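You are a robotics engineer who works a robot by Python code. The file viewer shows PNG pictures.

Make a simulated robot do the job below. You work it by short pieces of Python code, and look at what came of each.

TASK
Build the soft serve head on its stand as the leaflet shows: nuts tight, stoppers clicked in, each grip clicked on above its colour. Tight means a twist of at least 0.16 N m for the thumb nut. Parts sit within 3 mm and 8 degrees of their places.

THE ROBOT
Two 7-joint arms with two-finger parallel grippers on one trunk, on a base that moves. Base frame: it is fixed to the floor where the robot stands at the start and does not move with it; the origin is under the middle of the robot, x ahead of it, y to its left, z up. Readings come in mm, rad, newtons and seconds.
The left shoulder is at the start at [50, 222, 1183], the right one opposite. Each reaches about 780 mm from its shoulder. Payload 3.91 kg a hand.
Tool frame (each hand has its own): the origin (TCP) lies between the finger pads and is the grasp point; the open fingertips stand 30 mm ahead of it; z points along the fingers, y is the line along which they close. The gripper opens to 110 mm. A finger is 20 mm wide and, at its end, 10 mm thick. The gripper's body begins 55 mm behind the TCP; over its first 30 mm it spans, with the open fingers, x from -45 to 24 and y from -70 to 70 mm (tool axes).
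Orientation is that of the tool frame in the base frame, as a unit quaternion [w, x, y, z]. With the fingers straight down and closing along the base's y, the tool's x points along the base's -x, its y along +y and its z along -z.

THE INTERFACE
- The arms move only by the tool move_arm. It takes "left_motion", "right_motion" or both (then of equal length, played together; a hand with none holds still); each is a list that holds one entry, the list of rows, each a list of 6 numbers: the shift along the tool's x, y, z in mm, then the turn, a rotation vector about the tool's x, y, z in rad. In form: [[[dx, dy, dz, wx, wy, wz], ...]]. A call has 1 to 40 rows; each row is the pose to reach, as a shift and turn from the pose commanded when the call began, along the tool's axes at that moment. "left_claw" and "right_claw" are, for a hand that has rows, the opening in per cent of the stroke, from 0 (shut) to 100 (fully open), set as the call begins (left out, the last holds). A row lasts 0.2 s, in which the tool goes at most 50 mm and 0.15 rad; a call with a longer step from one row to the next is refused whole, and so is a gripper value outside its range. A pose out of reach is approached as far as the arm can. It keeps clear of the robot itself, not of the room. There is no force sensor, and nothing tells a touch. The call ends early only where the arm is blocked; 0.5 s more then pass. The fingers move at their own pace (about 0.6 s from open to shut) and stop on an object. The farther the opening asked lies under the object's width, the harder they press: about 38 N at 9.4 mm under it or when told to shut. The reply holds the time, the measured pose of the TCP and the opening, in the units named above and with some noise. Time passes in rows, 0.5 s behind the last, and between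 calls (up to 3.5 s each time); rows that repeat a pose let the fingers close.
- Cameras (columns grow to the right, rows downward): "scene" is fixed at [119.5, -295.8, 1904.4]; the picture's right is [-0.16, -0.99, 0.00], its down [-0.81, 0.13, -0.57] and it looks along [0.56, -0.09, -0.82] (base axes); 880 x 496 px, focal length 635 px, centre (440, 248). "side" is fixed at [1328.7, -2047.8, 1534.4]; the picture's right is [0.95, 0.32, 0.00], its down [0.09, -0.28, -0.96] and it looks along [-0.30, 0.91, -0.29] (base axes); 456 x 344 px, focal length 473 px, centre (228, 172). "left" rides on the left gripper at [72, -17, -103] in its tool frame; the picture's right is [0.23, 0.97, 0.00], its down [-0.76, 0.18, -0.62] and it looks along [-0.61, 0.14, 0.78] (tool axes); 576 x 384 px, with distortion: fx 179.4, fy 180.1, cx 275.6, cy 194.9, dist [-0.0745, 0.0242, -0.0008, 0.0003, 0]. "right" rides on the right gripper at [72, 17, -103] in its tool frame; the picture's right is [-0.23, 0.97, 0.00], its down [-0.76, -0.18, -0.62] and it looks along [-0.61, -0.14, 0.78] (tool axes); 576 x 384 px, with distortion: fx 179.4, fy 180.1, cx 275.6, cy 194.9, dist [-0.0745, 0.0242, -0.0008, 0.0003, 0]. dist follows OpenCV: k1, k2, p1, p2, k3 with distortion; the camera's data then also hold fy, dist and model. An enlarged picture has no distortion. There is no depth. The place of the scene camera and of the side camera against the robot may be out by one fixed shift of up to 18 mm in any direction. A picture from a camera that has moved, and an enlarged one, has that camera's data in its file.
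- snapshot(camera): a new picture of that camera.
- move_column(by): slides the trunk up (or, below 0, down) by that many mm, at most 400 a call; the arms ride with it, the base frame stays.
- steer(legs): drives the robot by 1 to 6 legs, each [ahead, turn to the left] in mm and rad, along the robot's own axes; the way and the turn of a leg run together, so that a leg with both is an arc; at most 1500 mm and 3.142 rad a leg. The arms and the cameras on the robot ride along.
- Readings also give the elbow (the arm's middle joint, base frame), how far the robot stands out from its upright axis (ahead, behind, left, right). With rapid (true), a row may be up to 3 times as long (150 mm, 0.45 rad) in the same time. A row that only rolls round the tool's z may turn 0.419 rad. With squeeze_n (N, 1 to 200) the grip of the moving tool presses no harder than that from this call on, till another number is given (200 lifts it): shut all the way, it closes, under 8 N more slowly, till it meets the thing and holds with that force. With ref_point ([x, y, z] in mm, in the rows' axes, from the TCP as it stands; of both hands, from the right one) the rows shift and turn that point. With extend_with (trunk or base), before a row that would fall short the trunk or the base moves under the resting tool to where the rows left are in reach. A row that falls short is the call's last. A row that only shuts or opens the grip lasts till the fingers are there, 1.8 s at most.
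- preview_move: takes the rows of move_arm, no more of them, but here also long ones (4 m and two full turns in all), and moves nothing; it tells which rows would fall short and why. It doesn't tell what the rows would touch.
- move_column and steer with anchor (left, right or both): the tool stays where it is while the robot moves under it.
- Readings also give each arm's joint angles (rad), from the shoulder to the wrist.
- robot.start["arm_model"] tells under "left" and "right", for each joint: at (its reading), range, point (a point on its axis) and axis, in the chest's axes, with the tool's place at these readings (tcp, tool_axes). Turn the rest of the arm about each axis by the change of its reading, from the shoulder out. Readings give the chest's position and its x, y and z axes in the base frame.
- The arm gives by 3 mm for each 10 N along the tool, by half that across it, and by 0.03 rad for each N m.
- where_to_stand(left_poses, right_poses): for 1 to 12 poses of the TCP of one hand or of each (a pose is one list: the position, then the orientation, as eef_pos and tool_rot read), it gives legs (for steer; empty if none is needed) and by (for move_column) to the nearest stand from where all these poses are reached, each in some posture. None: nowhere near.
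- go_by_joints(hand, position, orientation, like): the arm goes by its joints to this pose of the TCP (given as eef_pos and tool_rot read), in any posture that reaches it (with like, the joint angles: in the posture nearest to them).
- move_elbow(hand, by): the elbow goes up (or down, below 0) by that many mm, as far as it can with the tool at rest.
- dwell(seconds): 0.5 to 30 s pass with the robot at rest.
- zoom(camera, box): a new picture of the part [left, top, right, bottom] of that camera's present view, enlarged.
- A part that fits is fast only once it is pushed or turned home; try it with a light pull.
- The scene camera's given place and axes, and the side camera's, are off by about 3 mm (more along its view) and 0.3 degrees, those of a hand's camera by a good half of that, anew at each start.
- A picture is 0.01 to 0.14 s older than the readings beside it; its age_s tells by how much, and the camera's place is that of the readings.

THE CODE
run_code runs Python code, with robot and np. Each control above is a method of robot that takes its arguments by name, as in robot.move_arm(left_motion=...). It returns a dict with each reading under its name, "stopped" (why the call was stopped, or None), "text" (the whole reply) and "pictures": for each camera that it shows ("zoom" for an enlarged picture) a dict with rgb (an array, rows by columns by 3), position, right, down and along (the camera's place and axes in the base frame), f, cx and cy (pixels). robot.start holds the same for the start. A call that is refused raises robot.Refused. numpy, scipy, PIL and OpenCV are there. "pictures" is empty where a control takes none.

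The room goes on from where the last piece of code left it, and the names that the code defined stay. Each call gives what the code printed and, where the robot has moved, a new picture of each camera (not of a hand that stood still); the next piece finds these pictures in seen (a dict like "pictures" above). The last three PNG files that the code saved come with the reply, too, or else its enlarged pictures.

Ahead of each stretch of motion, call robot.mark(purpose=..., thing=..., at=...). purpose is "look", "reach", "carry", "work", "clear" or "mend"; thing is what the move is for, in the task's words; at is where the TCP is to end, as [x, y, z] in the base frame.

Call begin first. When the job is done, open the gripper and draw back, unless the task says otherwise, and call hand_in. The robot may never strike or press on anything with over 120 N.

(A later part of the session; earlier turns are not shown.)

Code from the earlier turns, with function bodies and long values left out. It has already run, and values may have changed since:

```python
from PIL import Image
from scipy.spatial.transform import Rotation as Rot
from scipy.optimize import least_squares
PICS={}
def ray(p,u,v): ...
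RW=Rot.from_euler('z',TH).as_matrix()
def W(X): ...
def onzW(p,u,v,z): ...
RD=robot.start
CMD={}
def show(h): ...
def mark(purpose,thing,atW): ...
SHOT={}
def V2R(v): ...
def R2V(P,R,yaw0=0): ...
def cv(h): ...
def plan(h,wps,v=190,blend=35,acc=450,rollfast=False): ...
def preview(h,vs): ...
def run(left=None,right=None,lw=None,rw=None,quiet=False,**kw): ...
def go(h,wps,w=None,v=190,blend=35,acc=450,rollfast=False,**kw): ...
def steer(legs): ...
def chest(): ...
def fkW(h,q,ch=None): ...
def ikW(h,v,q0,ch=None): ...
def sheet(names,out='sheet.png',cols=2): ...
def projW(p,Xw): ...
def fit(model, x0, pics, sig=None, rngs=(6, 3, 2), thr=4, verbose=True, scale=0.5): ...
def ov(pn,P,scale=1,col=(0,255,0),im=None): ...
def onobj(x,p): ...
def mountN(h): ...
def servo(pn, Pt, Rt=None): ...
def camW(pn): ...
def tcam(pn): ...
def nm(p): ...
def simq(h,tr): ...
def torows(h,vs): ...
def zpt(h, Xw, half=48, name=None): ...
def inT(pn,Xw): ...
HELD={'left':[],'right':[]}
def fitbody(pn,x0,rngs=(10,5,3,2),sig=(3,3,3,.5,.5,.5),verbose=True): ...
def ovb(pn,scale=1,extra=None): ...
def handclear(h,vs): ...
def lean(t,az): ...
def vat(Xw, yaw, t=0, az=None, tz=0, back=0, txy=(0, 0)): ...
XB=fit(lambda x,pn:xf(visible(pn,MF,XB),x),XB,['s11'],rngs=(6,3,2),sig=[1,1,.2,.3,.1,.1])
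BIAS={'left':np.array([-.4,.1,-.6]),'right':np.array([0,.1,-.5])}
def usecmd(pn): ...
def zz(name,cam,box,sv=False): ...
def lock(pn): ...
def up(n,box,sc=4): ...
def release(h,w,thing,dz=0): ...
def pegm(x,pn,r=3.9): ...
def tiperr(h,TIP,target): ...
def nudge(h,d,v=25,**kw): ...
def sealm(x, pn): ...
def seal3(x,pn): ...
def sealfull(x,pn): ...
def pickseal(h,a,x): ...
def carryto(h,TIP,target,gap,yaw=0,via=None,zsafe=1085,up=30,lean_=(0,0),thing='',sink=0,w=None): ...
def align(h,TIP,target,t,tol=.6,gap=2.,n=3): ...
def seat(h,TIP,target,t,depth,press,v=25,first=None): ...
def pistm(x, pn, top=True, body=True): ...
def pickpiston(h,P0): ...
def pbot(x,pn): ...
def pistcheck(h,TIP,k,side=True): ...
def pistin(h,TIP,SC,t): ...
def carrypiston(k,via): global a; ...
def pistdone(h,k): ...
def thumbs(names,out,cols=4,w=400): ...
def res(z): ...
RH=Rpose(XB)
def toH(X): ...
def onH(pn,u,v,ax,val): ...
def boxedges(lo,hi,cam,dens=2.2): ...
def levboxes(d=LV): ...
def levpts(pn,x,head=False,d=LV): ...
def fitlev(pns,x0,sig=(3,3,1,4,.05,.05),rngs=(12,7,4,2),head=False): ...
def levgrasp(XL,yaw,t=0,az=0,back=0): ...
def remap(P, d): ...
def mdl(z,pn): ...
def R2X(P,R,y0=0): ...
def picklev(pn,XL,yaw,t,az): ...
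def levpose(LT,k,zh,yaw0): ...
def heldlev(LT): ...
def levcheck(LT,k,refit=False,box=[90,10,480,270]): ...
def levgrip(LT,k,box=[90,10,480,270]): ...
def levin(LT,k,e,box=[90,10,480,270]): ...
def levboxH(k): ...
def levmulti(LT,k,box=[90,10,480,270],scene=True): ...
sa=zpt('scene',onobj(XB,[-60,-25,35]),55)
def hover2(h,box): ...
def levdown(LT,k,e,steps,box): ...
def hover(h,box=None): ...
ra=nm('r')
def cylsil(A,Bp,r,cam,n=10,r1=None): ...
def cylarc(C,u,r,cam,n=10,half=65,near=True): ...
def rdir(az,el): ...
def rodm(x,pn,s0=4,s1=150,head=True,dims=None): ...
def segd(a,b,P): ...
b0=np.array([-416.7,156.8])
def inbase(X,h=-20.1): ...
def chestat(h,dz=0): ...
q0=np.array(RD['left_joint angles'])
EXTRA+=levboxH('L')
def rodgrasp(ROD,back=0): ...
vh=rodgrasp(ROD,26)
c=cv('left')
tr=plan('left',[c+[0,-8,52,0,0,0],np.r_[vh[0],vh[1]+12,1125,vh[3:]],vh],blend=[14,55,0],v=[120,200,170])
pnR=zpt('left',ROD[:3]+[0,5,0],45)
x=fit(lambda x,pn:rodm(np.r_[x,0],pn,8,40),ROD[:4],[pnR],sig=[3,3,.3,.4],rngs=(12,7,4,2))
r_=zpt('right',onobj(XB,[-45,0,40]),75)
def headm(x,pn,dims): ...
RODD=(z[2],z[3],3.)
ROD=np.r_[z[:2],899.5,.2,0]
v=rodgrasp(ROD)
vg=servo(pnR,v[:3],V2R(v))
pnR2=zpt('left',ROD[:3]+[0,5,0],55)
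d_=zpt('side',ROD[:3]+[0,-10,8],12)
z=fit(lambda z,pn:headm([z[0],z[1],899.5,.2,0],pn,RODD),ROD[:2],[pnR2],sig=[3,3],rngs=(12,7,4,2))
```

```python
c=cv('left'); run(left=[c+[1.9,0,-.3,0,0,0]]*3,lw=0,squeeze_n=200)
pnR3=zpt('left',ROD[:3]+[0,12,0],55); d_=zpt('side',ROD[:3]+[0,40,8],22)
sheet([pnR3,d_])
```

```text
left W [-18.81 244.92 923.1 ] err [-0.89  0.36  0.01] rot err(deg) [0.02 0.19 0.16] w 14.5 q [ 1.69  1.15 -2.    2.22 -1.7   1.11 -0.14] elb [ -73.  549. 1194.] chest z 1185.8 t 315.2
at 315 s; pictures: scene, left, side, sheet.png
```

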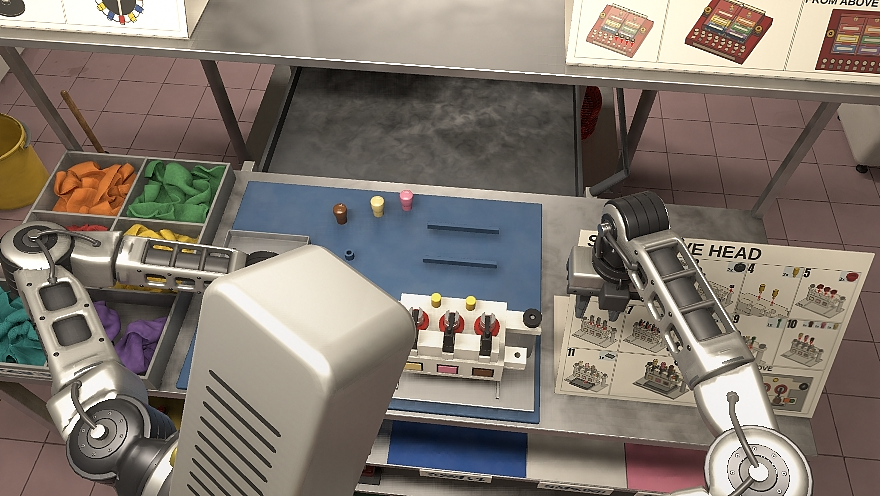

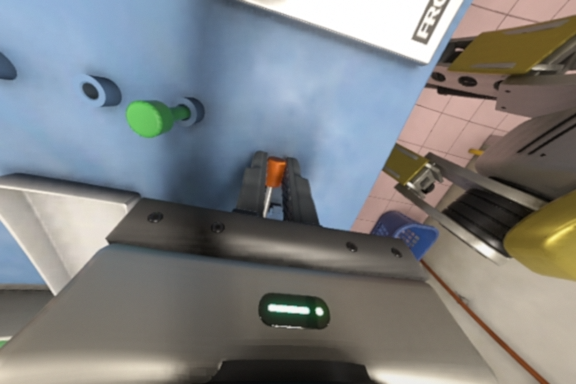

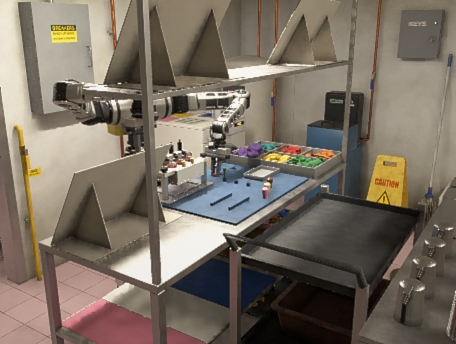

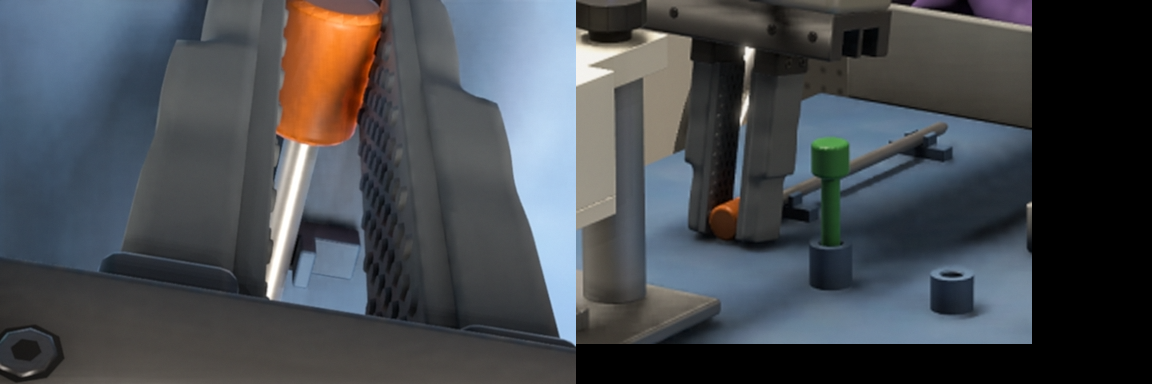

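```python
P,R=tcam(pnR3); RT=(inT(pnR3,[P[0]+.1,ROD[1]+.5,899.6]),R.T@rdir(0,0)); print(RT)
def campix(h,v,X):
    A,c=mountN(h); R=V2R(v); d=A@((np.array(X)-v[:3])@R-c); x,y=d[0]/d[2],d[1]/d[2]; r2=x*x+y*y; k=1-.0745*r2+.0242*r2*r2
    return np.round([275.6+179.4*x*k,194.9+180.1*y*k,np.linalg.norm(d)]), v[:3]+R@c
def turned(v,deg):
    Rz=Rot.from_euler('z',deg,degrees=True).as_matrix(); return R2V(np.r_[b0,0]+Rz@(v[:3]-np.r_[b0,0]),Rz@V2R(v),v[3]+deg)
vR=np.r_[-285,-265,1070,-215,lean(28,55)]
for X in([-62,-77,1036],[-62,-200,1036],[-62,80,1044],[30,-85,1009],[-62,-250,1036]): print(campix('right',vR,X))
vR0=turned(vR,18); print(vR0)
c=cv('left'); trL=plan('left',[c+[0,0,50,0,0,0],np.r_[c[0]+8,c[1],1142,c[3:]]],blend=[20,0],v=[90,190])
trR=plan('right',[vR0],v=160); n=max(len(trL),len(trR)); pad=lambda t:t+[t[-1]]*(n-len(t))
print(robot.preview_move(left_motion=[torows('left',pad(trL))],right_motion=[torows('right',pad(trR))])['text'])
print(simq('right',trR)[-1],simq('left',trL)[-1])
```

```text
(array([-14.85,  -0.25,  21.57]), array([-0.99, -0.01, -0.17]))
(array([104., 108., 365.]), array([-262.37, -358.2 , 1152.96]))
(array([ 73.,   4., 281.]), array([-262.37, -358.2 , 1152.96]))
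(array([113., 162., 494.]), array([-262.37, -358.2 , 1152.96]))
(array([ 61.,  41., 425.]), array([-262.37, -358.2 , 1152.96]))
(array([  12., -133.,  256.]), array([-262.37, -358.2 , 1152.96]))
[-161.1  -203.66 1070.   -197.      8.19   26.78]
every row is in reach
[ 2.02  1.33 -1.9   2.03 -1.03  1.34  0.6 ] [ 2.13  1.12 -1.69  2.1  -1.13  1.6  -0.21]
at 315 s; pictures: scene, side
```

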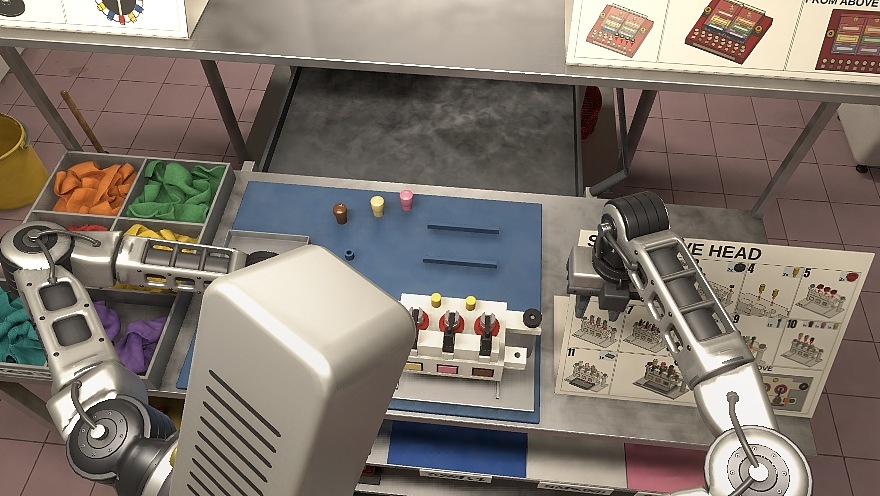

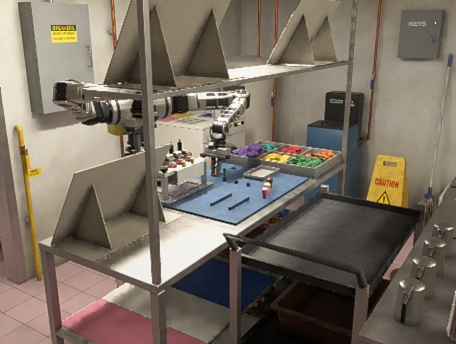

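```python
vR=np.r_[-285,-265,1070,-225,lean(28,55)]; vR0=turned(vR,18)
trR=plan('right',[vR0],v=160)
mark('carry','pivot rod',[-62,-245,1059])
run(left=trL,right=trR)
b=zpt('left',CMD['left'][0]+[0,14,-22],55); d_=zpt('side',CMD['left'][0]+[0,85,-22],25)
P,R=tcam(b); O=P+R@RT[0]; u=R@RT[1]; print(O,u)
sheet([ov(b,cylsil(O+u*3,O+u*45,3,camW(b))[0]),ov(d_,cylsil(O+u*3,O+u*156,3,camW(d_),25)[0])])
```

```text
left W [ -10.17  246.69 1142.4 ] err [-0.25  2.13  0.4 ] rot err(deg) [-0.05  0.09  0.07] w 14.5 q [ 2.16  1.12 -1.71  2.09 -1.11  1.61 -0.21] elb [ -90.  549. 1263.] chest z 1183.5 t 317.5
right W [-160.74 -204.2  1070.5 ] err [ 0.37 -0.54  0.5 ] rot err(deg) [ 0.16 -0.19  0.11] w 35.7 q [ 2.03  1.33 -1.9   2.02 -1.02  1.34  0.77] elb [-465. -364. 1217.] chest z 1183.5 t 317.5
[  -9.98  256.7  1118.73] [ 0.  1. -0.]
at 317 s; pictures: scene, right, left, side, sheet.png
```

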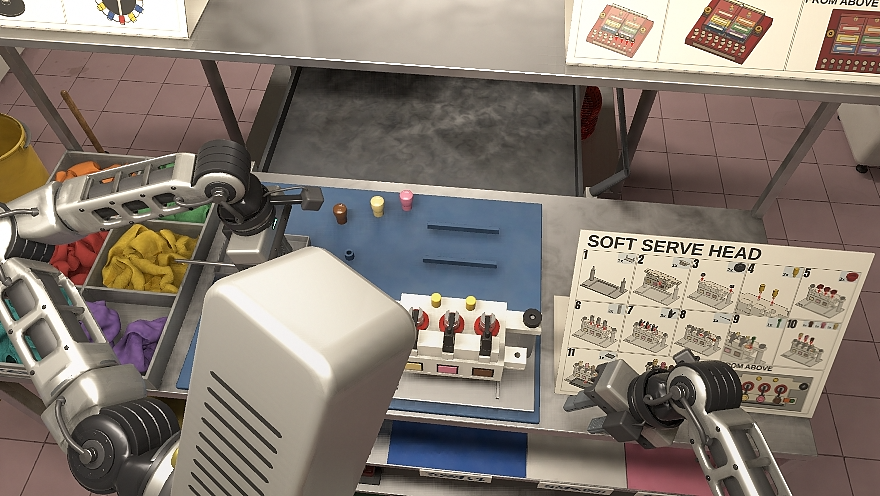

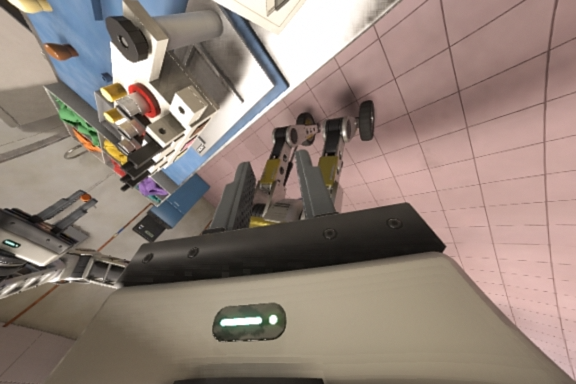

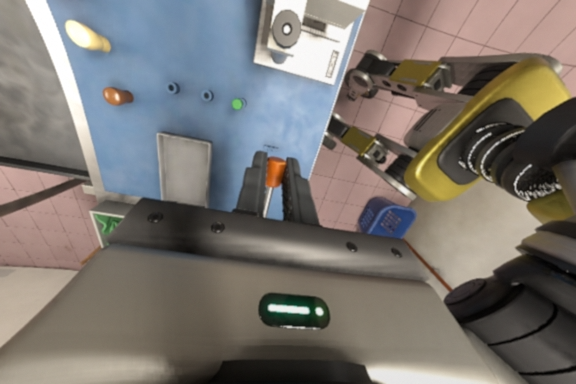

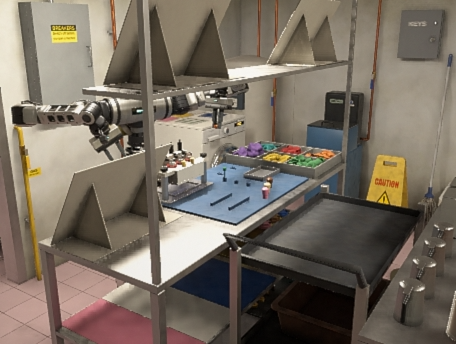

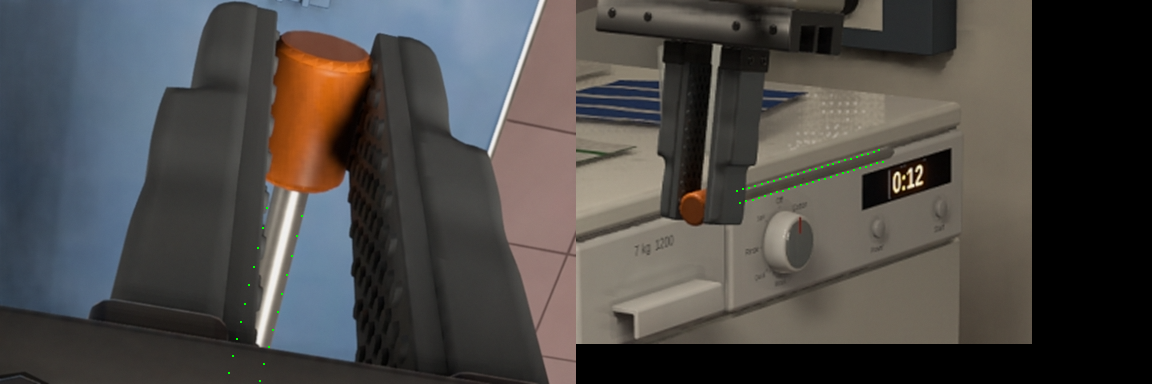

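```python
zz('q4','scene',[665,300,775,368]); zz('q5','scene',[735,365,825,420]); zz('q6','scene',[555,340,645,400]); zz('q7','scene',[760,310,850,370])
sheet(['q4','q5','q6','q7'],'a.png')
r=steer([[0,float(np.radians(-18))]]); print(r['stopped']); show('left'); show('right')
```

```text
base W [-417.55  159.57] heading -38.16181946304512 out [465.0, 293.0, 545.0, 571.0]
None
left W [  -2.73  113.56 1141.4 ] err [0. 0. 0.] rot err(deg) [0. 0. 0.] w 14.5 q [ 2.16  1.12 -1.71  2.09 -1.11  1.6  -0.21] elb [  16.  425. 1260.] chest z 1183.5 t 319.0
right W [-287.78 -265.47 1071.1 ] err [0. 0. 0.] rot err(deg) [0. 0. 0.] w 35.7 q [ 2.03  1.33 -1.9   2.03 -1.02  1.35  0.77] elb [-624. -324. 1215.] chest z 1183.5 t 319.0
at 319 s; pictures: scene, right, left, side, a.png
```

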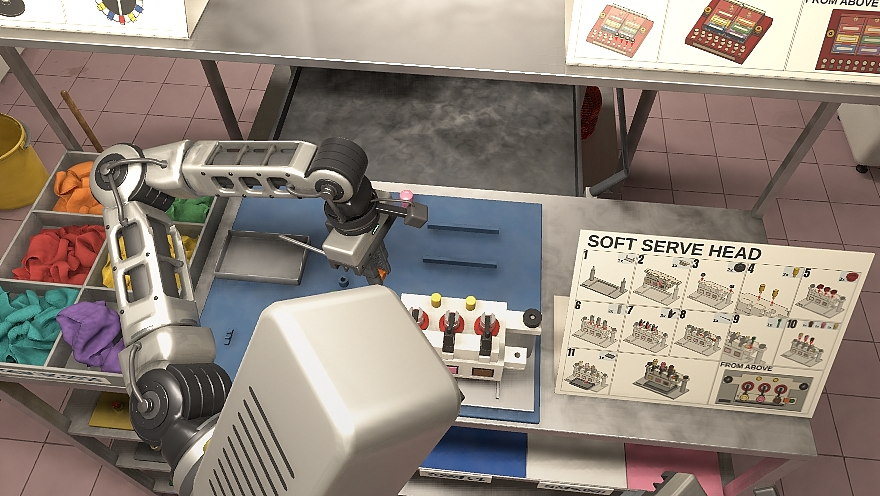

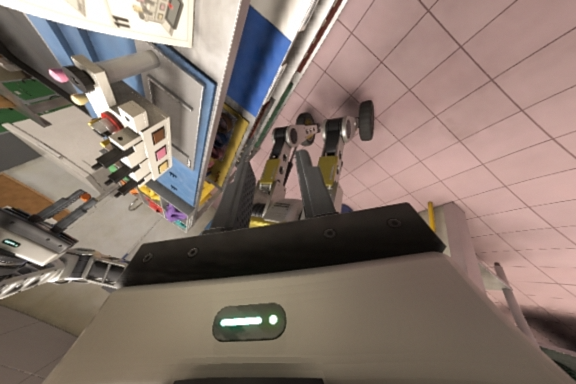

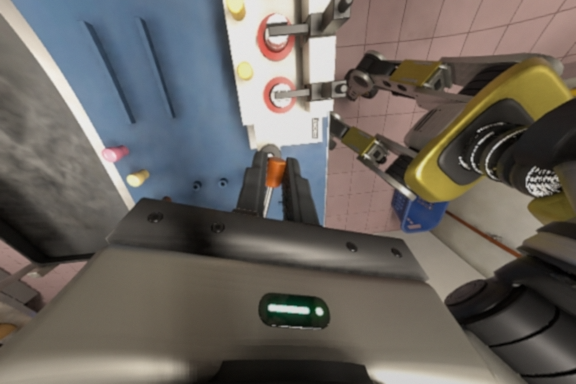

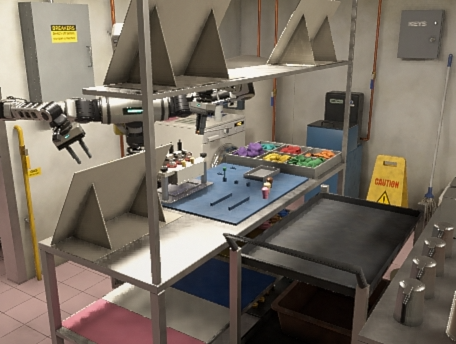

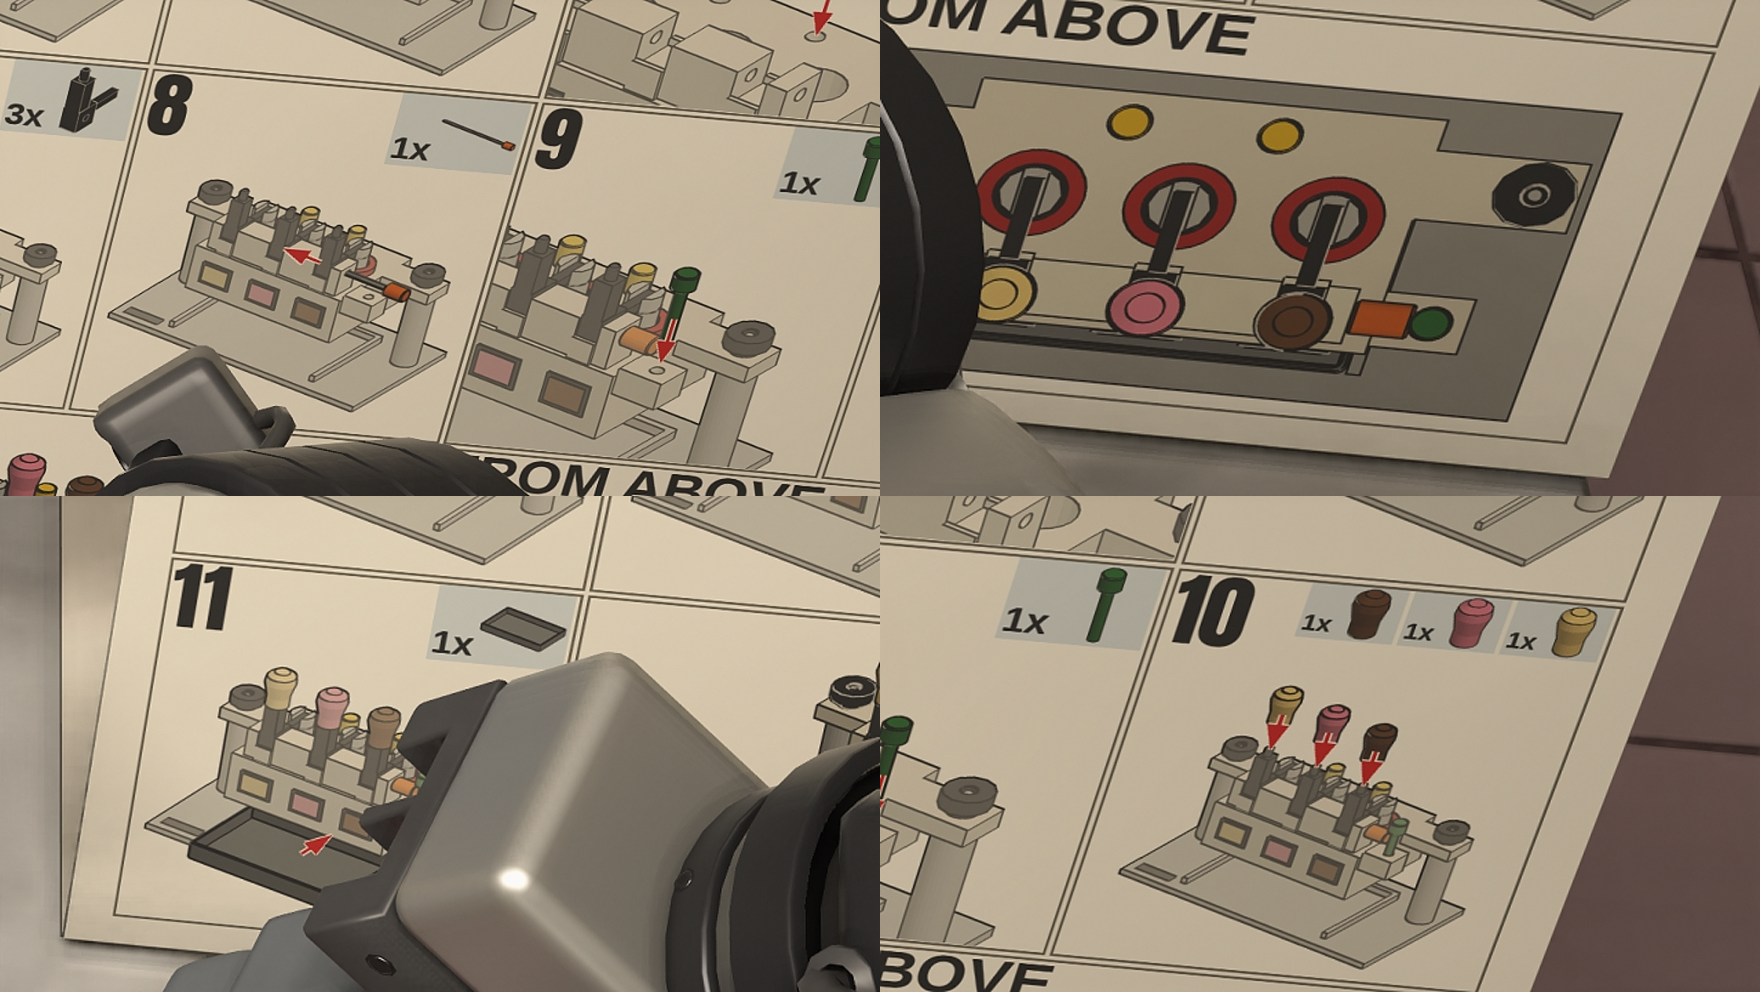

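```python
HELD['left']=[([-180,-8,-15],[10,8,32])]
a,P,R=hover('left',[150,0,400,167])
HOLE=lambda y:onobj(XB,[-63.1,y,26.35])
def rodpose(yO,RT):
    v=np.r_[0,0,0,90,0,-10.]; R0=V2R(v); u=R0@RT[1]; t=RH[:,1]; ax=np.cross(u,t); R=Rot.from_rotvec(ax/np.linalg.norm(ax)*np.arcsin(np.linalg.norm(ax))).as_matrix()@R0
    return R2V(HOLE(yO)-R@RT[0],R,90)
v=rodpose(-243,RT); v[:3]-=BIAS['left']; print(v); c=cv('left')
tr=plan('left',[np.r_[-50,-120,1144,88,0,-10],np.r_[v[0],v[1]-4,1140,v[3:]],v],blend=[60,22,0],v=[200,200,110])
preview('left',tr); print(simq('left',tr)[-1],min(handclear('left',tr)))
```

```text
fit [   1.66    1.82 1009.58    0.21    0.09   -0.15] | l_234 112/216 med 0.16
tool [  -2.87  113.73 1141.67] minus cmd [-0.14  0.17  0.27] [-0.16  0.02 -0.04]
[ -60.21 -252.86 1058.63   90.52    0.09   -9.95]
preview left every row is in reach
[ 1.82 -0.18 -1.82  0.81 -1.2   1.36  0.06] (60, 118)
at 319 s; pictures: scene, side, 710_zoom.png
```

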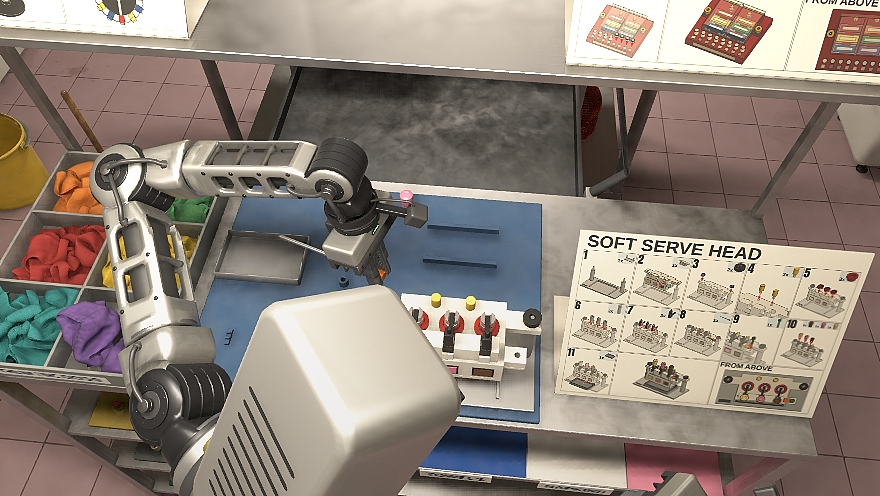

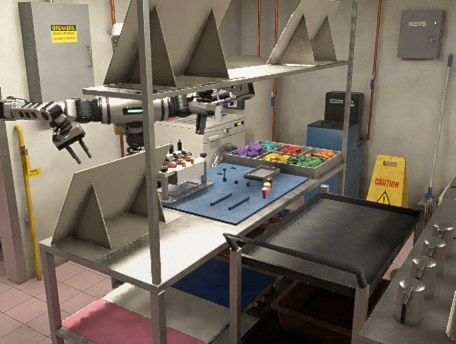

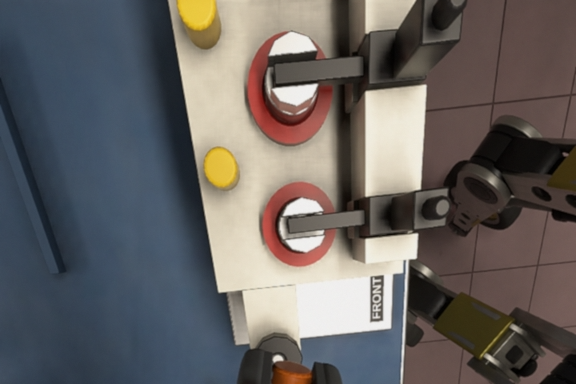

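```python
run(left=tr)
def lockcams():
    global ra,sa
    ra=nm('r'); zz(ra,'right',[60,50,230,220]); SHOT.pop(PICS[ra]['shot'],None); fitbody(ra,XB,rngs=(10,6,3,2)); lock(ra)
    sa=zpt('scene',onobj(XB,[-45,-85,10]),55); return fitbody(sa,XB,rngs=(8,5,3,2))
xs=lockcams()
r1=zpt('right',HOLE(-95),22); s1_=zpt('scene',HOLE(-95),25); r2=zpt('right',HOLE(-150),60); s2_=zpt('scene',HOLE(-150),75)
sheet([ovb(ra),ovb(sa),r2,s2_],'a.png'); Image.fromarray(up(r1,[0,0,576,384],2)).save('b.png'); Image.fromarray(PICS[s1_]['rgb']).save('c.png'); print(PICS[s1_].get('shot'))
```

```text
left W [ -59.61 -252.82 1060.2 ] err [0.6  0.03 1.57] rot err(deg) [-0.13  0.12 -0.05] w 14.5 q [ 1.8  -0.18 -1.79  0.8  -1.23  1.37  0.06] elb [ -64.   65. 1247.] chest z 1184.3 t 322.4
fit [   7.86    2.88 1009.13   -1.55    0.15   -0.48] | r_235 60/98 med 0.49
fit [   1.38    1.78 1008.54    0.21   -0.02   -0.06] | s_236 91/223 med 0.19
None
at 322 s; pictures: scene, left, side, a.png, b.png, c.png
```

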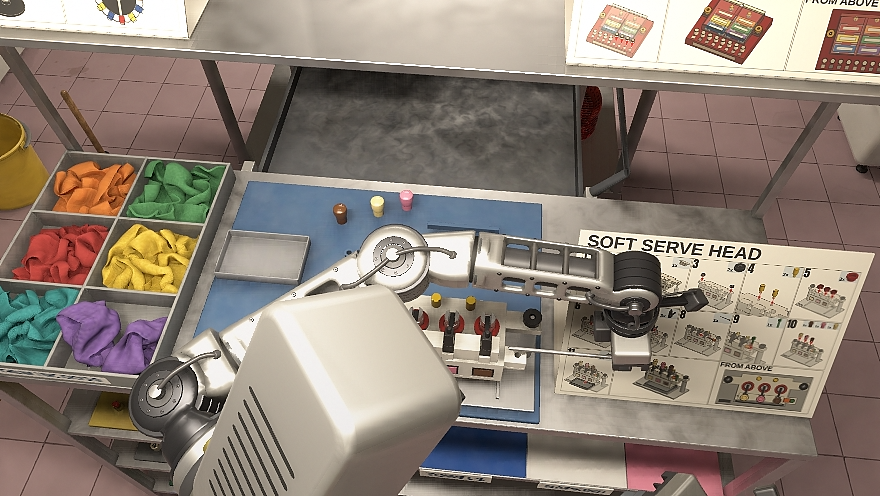

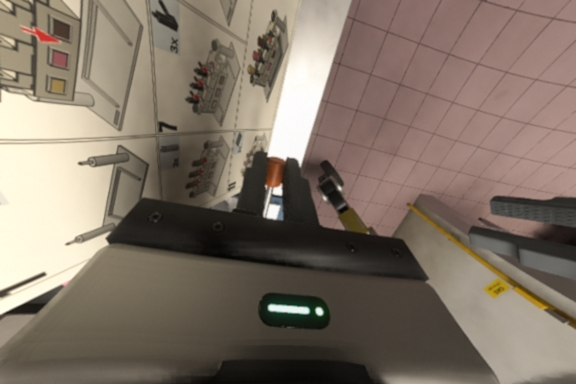

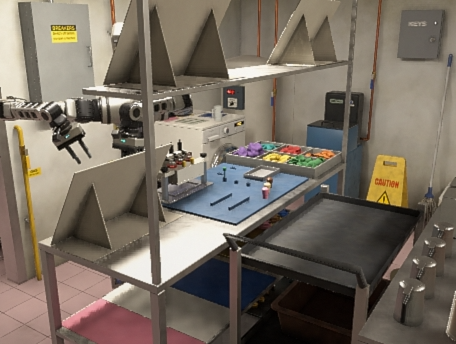

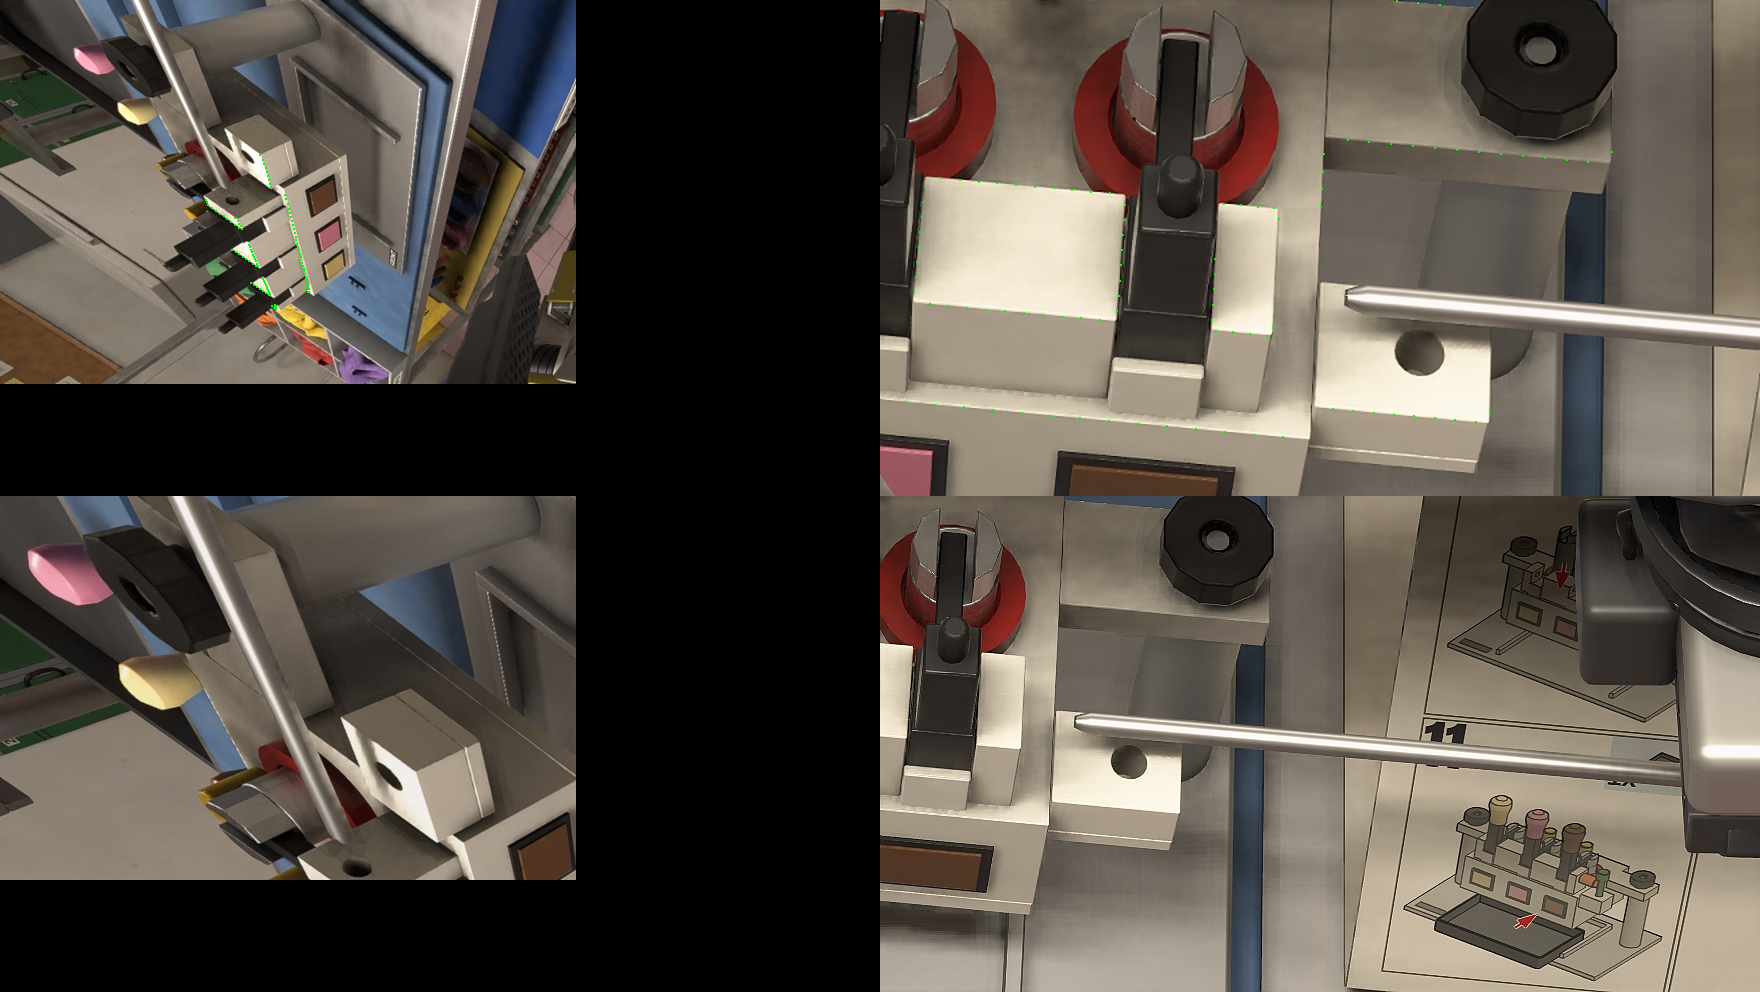

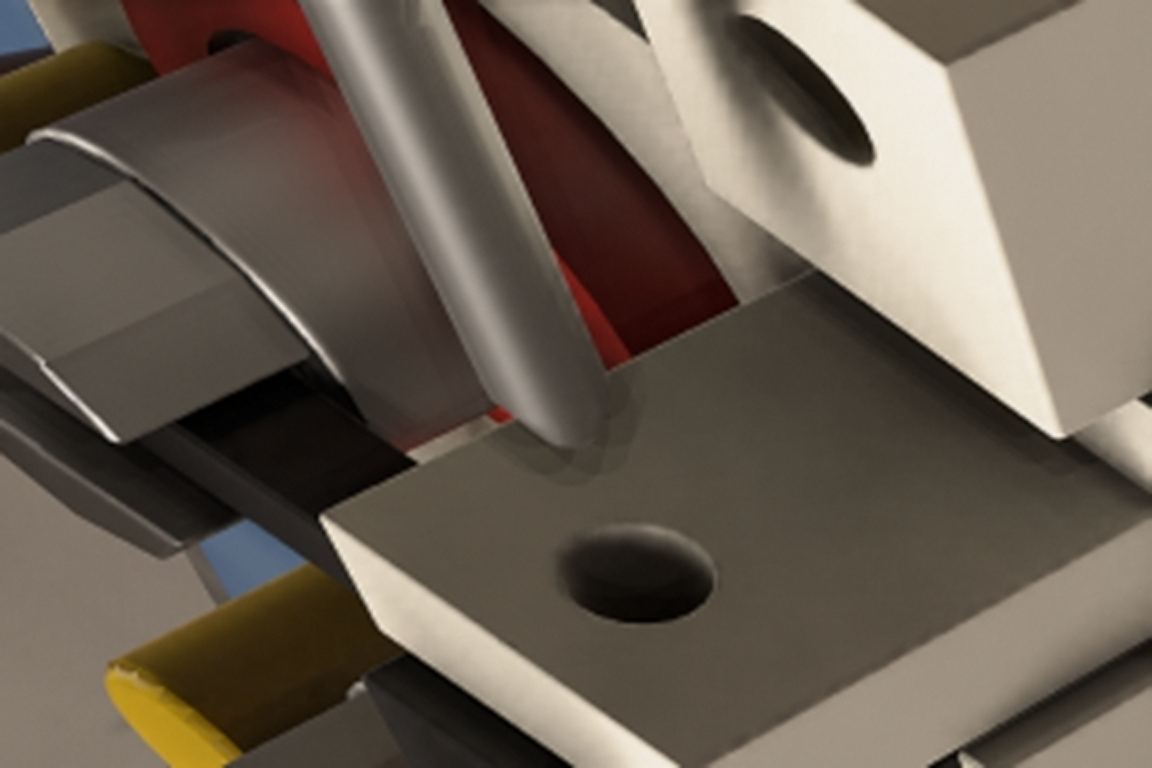

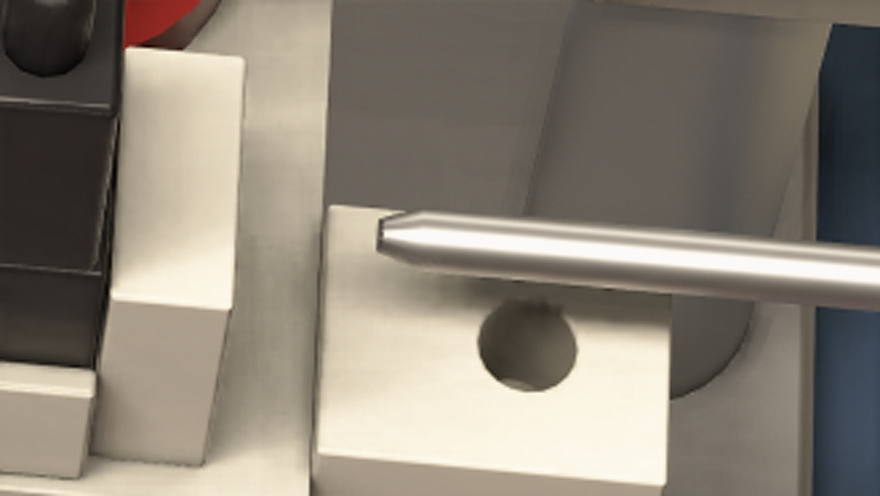

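```python
sh=PICS[r1]['shot']; SHOT.pop(sh,None)
pts=[([-63.1,-75,26.35],637,573),([-50.2,-75,35],320,515),([-50,-85,6],707,186),([-76,-85,6],1058,438),([-76,-118,6],948,66),([-50.2,-63.7,35],384,632)]
Xs=np.array([onobj(XB,p[0]) for p in pts]); uv=np.array([p[1:] for p in pts])/2
s=least_squares(lambda d:np.r_[(projW(r1,Xs+d)-uv).ravel(),d*.3],np.zeros(3),loss='soft_l1'); print(s.x,s.fun.round(1))
SHOT[sh]=(-(RW@s.x),np.zeros(3)); print((projW(r1,Xs)-uv).round(1).ravel())
dS=(xs-XB)[:3]
def linepts(pn,pairs,y):
    # axis point at W y from two silhouette picks
    return [ray(pn,*np.mean(p,0)) for p in pairs]
def plane(pn,p,q,off=0):
    c,d1=ray(pn,*p); _,d2=ray(pn,*q); n=np.cross(d1,d2)@RW; return W(c)-off,n/np.linalg.norm(n)
def axis_at(planes,y):
    A=np.array([[n[0],n[2]] for c,n in planes]); b=np.array([n@c-n[1]*y for c,n in planes]); xz=np.linalg.solve(A,b); return toH([xz[0],y,xz[1]])-[-63.1,0,26.35]
pr=plane(r1,(370.5/2,0),(547.5/2,385/2)); ps=plane(s1_,(379,235),(880,277),dS)
print(axis_at([pr,ps],-92),axis_at([pr,ps],-115)); print(toH(onzW(s1_,378,235,1035.6+dS[2])-dS))
Image.fromarray(up(r2,[120,0,420,384],3)).save('a.png'); Image.fromarray(up(s2_,[180,190,820,320],2)).save('b.png')
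```

```text
[ 3.05  0.94 -0.45] [-0.2  1.2  0.3 -0.9  0.3  0.4  2.6  3.4 -3.4 -0.8 -0.3 -1.   0.9  0.3 -0.1]
[-0.2  1.2  0.3 -0.9  0.3  0.4  2.6  3.4 -3.4 -0.8 -0.3 -1. ]
[  0.52 -93.55  -0.15] [   0.79 -116.55   -0.25]
[-62.74 -88.66  26.42]
at 322 s; pictures: a.png, b.png
```

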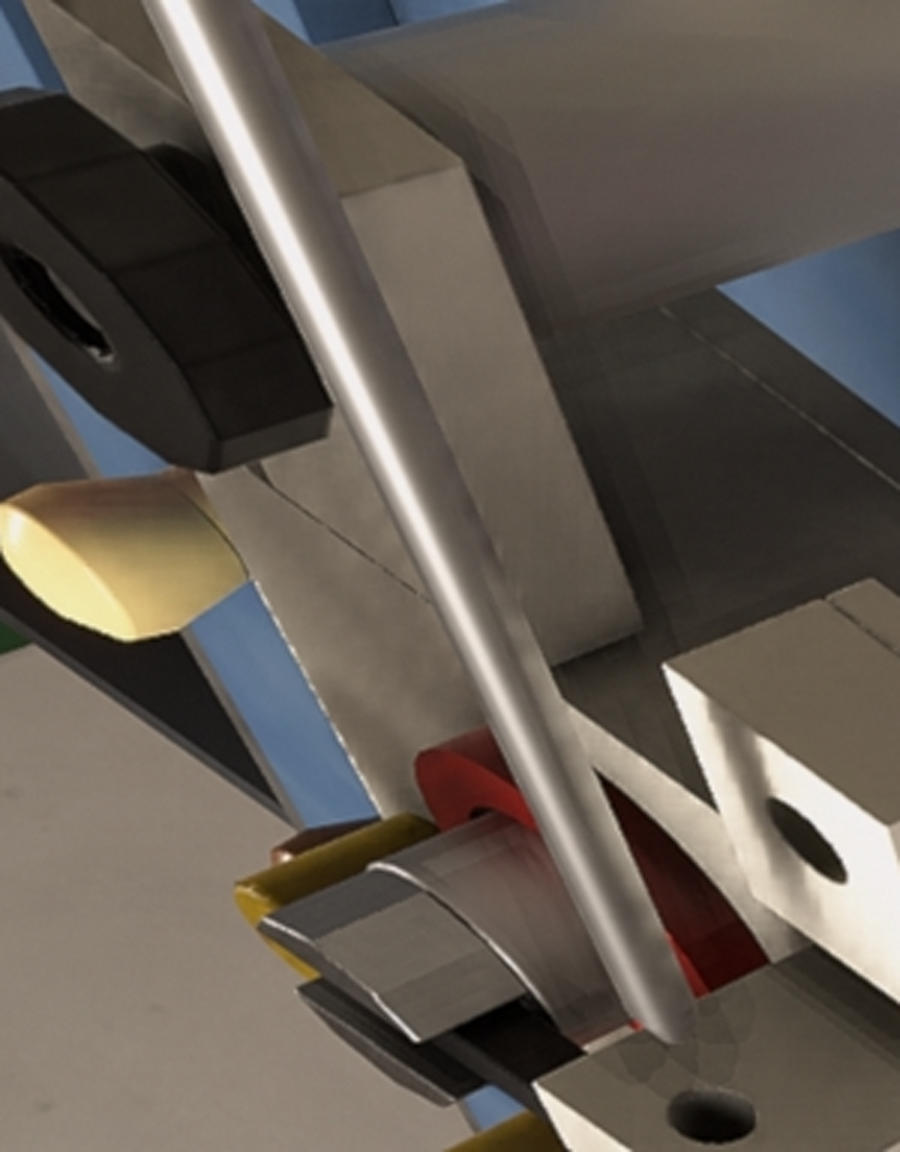

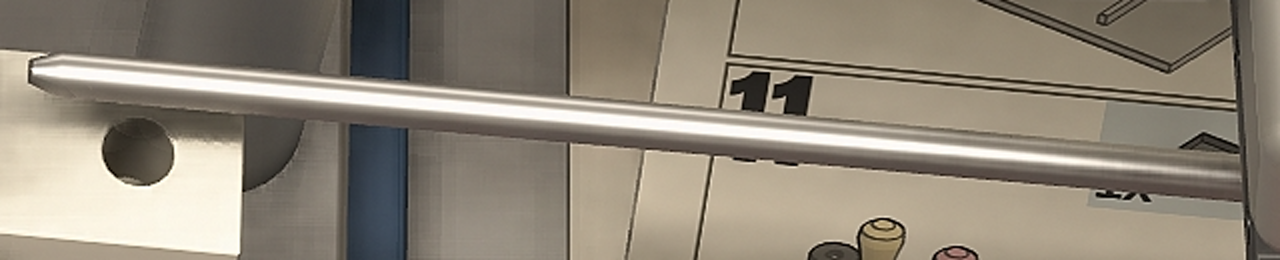

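```python
pr=plane(r2,(120+200/3,0),(120+570/3,800/3)); ps=plane(s2_,(180+29/2,190+73/2),(180+600,190+87),dS)
for y in(-88,-130,-180,-240): print(axis_at([pr,ps],y))
b=zpt('left',CMD['left'][0]+[0,10,-22],55); P,R=tcam(b); print('by own camera',toH(P+R@RT[0])-[-63.1,0,26.35],(R@RT[1])@RH*156)
```

```text
[  0.38 -89.55  -0.44]
[   0.64 -131.55   -0.39]
[   0.95 -181.55   -0.34]
[   1.32 -241.55   -0.28]
by own camera [   2.52 -244.7    -0.6 ] [  0.34 156.    -0.04]
at 322 s; pictures: 724_zoom.png
```

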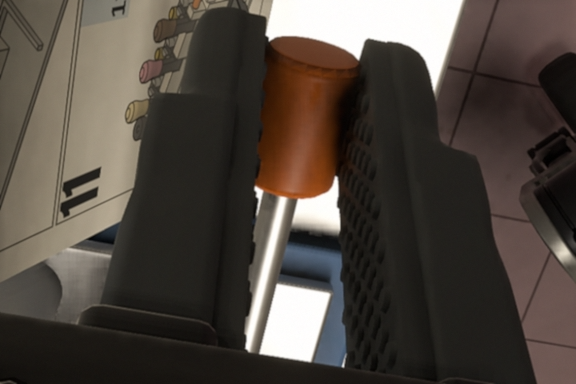

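```python
mark('work','pivot rod',cv('left')[:3]+[-1.8,169.5,0])
c=cv('left'); ey=np.r_[RH[:,1],0,0,0]; v0=c+[-1.3,0,.35,-.35,0,0]
def rodat():
    b=zpt('left',CMD['left'][0]+[0,10,-22],55); P,R=tcam(b); print('O by own camera',toH(P+R@RT[0])-[-63.1,0,26.35],(R@RT[1])@RH*156)
    s_=zpt('scene',HOLE(-75),65); r_=zpt('right',HOLE(-50),42); sheet([b,r_,s_]); return b,s_,r_
go('left',[v0+ey*4,v0+ey*31],v=28,blend=2); rodat()
```

```text
left W [ -61.96 -222.1  1060.7 ] err [-0.35 -0.24  1.74] rot err(deg) [-0.29  0.12 -0.2 ] w 14.5 q [ 1.87 -0.04 -1.83  1.06 -1.21  1.32  0.15] elb [ -36.   97. 1264.] chest z 1182.3 t 323.9
O by own camera [  -1.97 -213.22    0.58] [  1.14 155.99  -0.55]
at 324 s; pictures: scene, left, side, sheet.png
```

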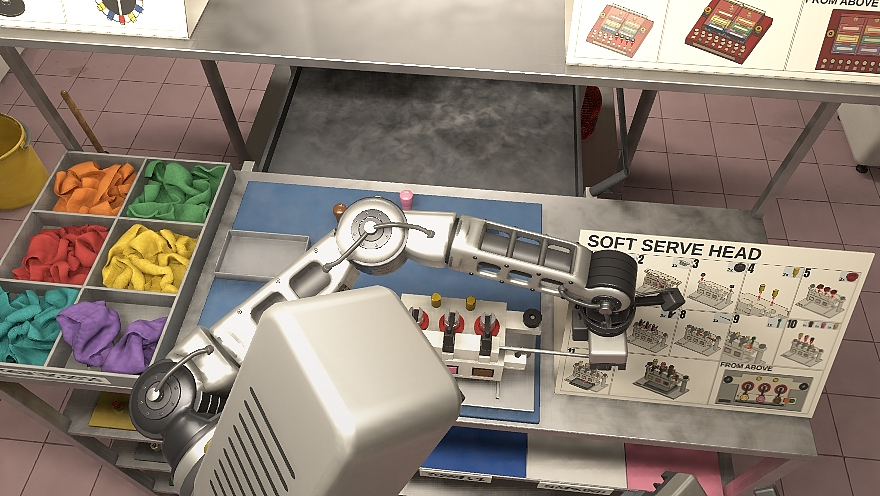

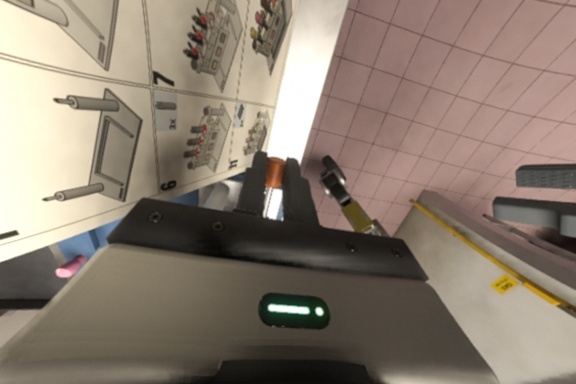

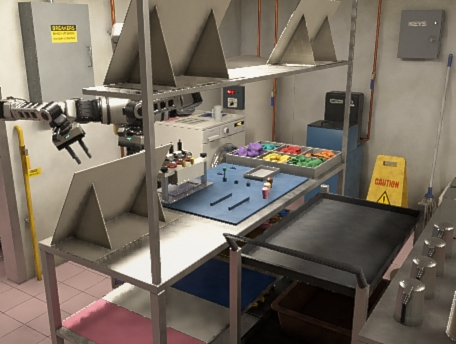

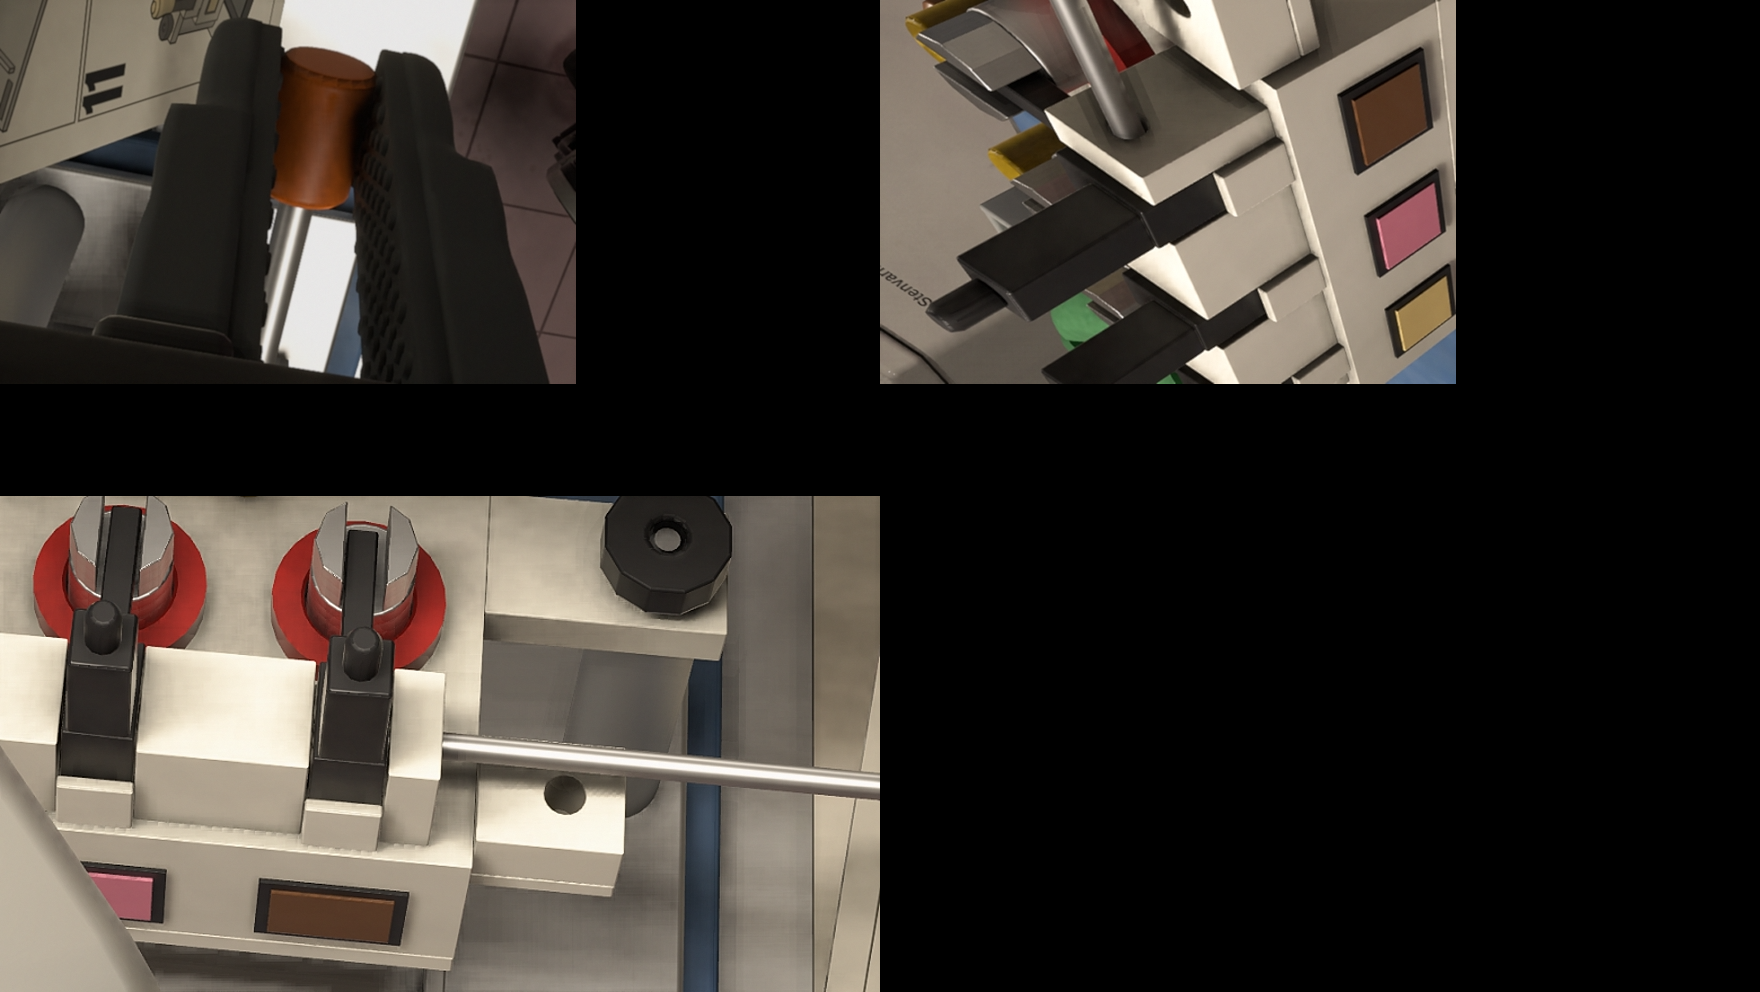

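```python
sn=[k for k in PICS if k.startswith('s_')][-1]
for u,v_ in((450,251),(875,289)): print(toH(onzW(sn,u,v_,1035.6+dS[2])-dS)-[-63.1,0,26.35])
go('left',[v0+ey*92],v=40); b,s_,r_=rodat()
```

```text
[ -0.39 -77.29   0.08]
[  -0.06 -170.45    0.02]
left W [ -60.31 -161.56 1060.8 ] err [ 1.5  -0.7   1.87] rot err(deg) [-0.1   0.02  0.31] w 14.5 q [ 1.93  0.17 -1.84  1.43 -1.24  1.26  0.29] elb [  -3.  152. 1282.] chest z 1182.4 t 326.1
O by own camera [  -0.12 -152.12   -0.11] [  0.23 156.    -0.4 ]
at 326 s; pictures: scene, left, side, sheet.png
```

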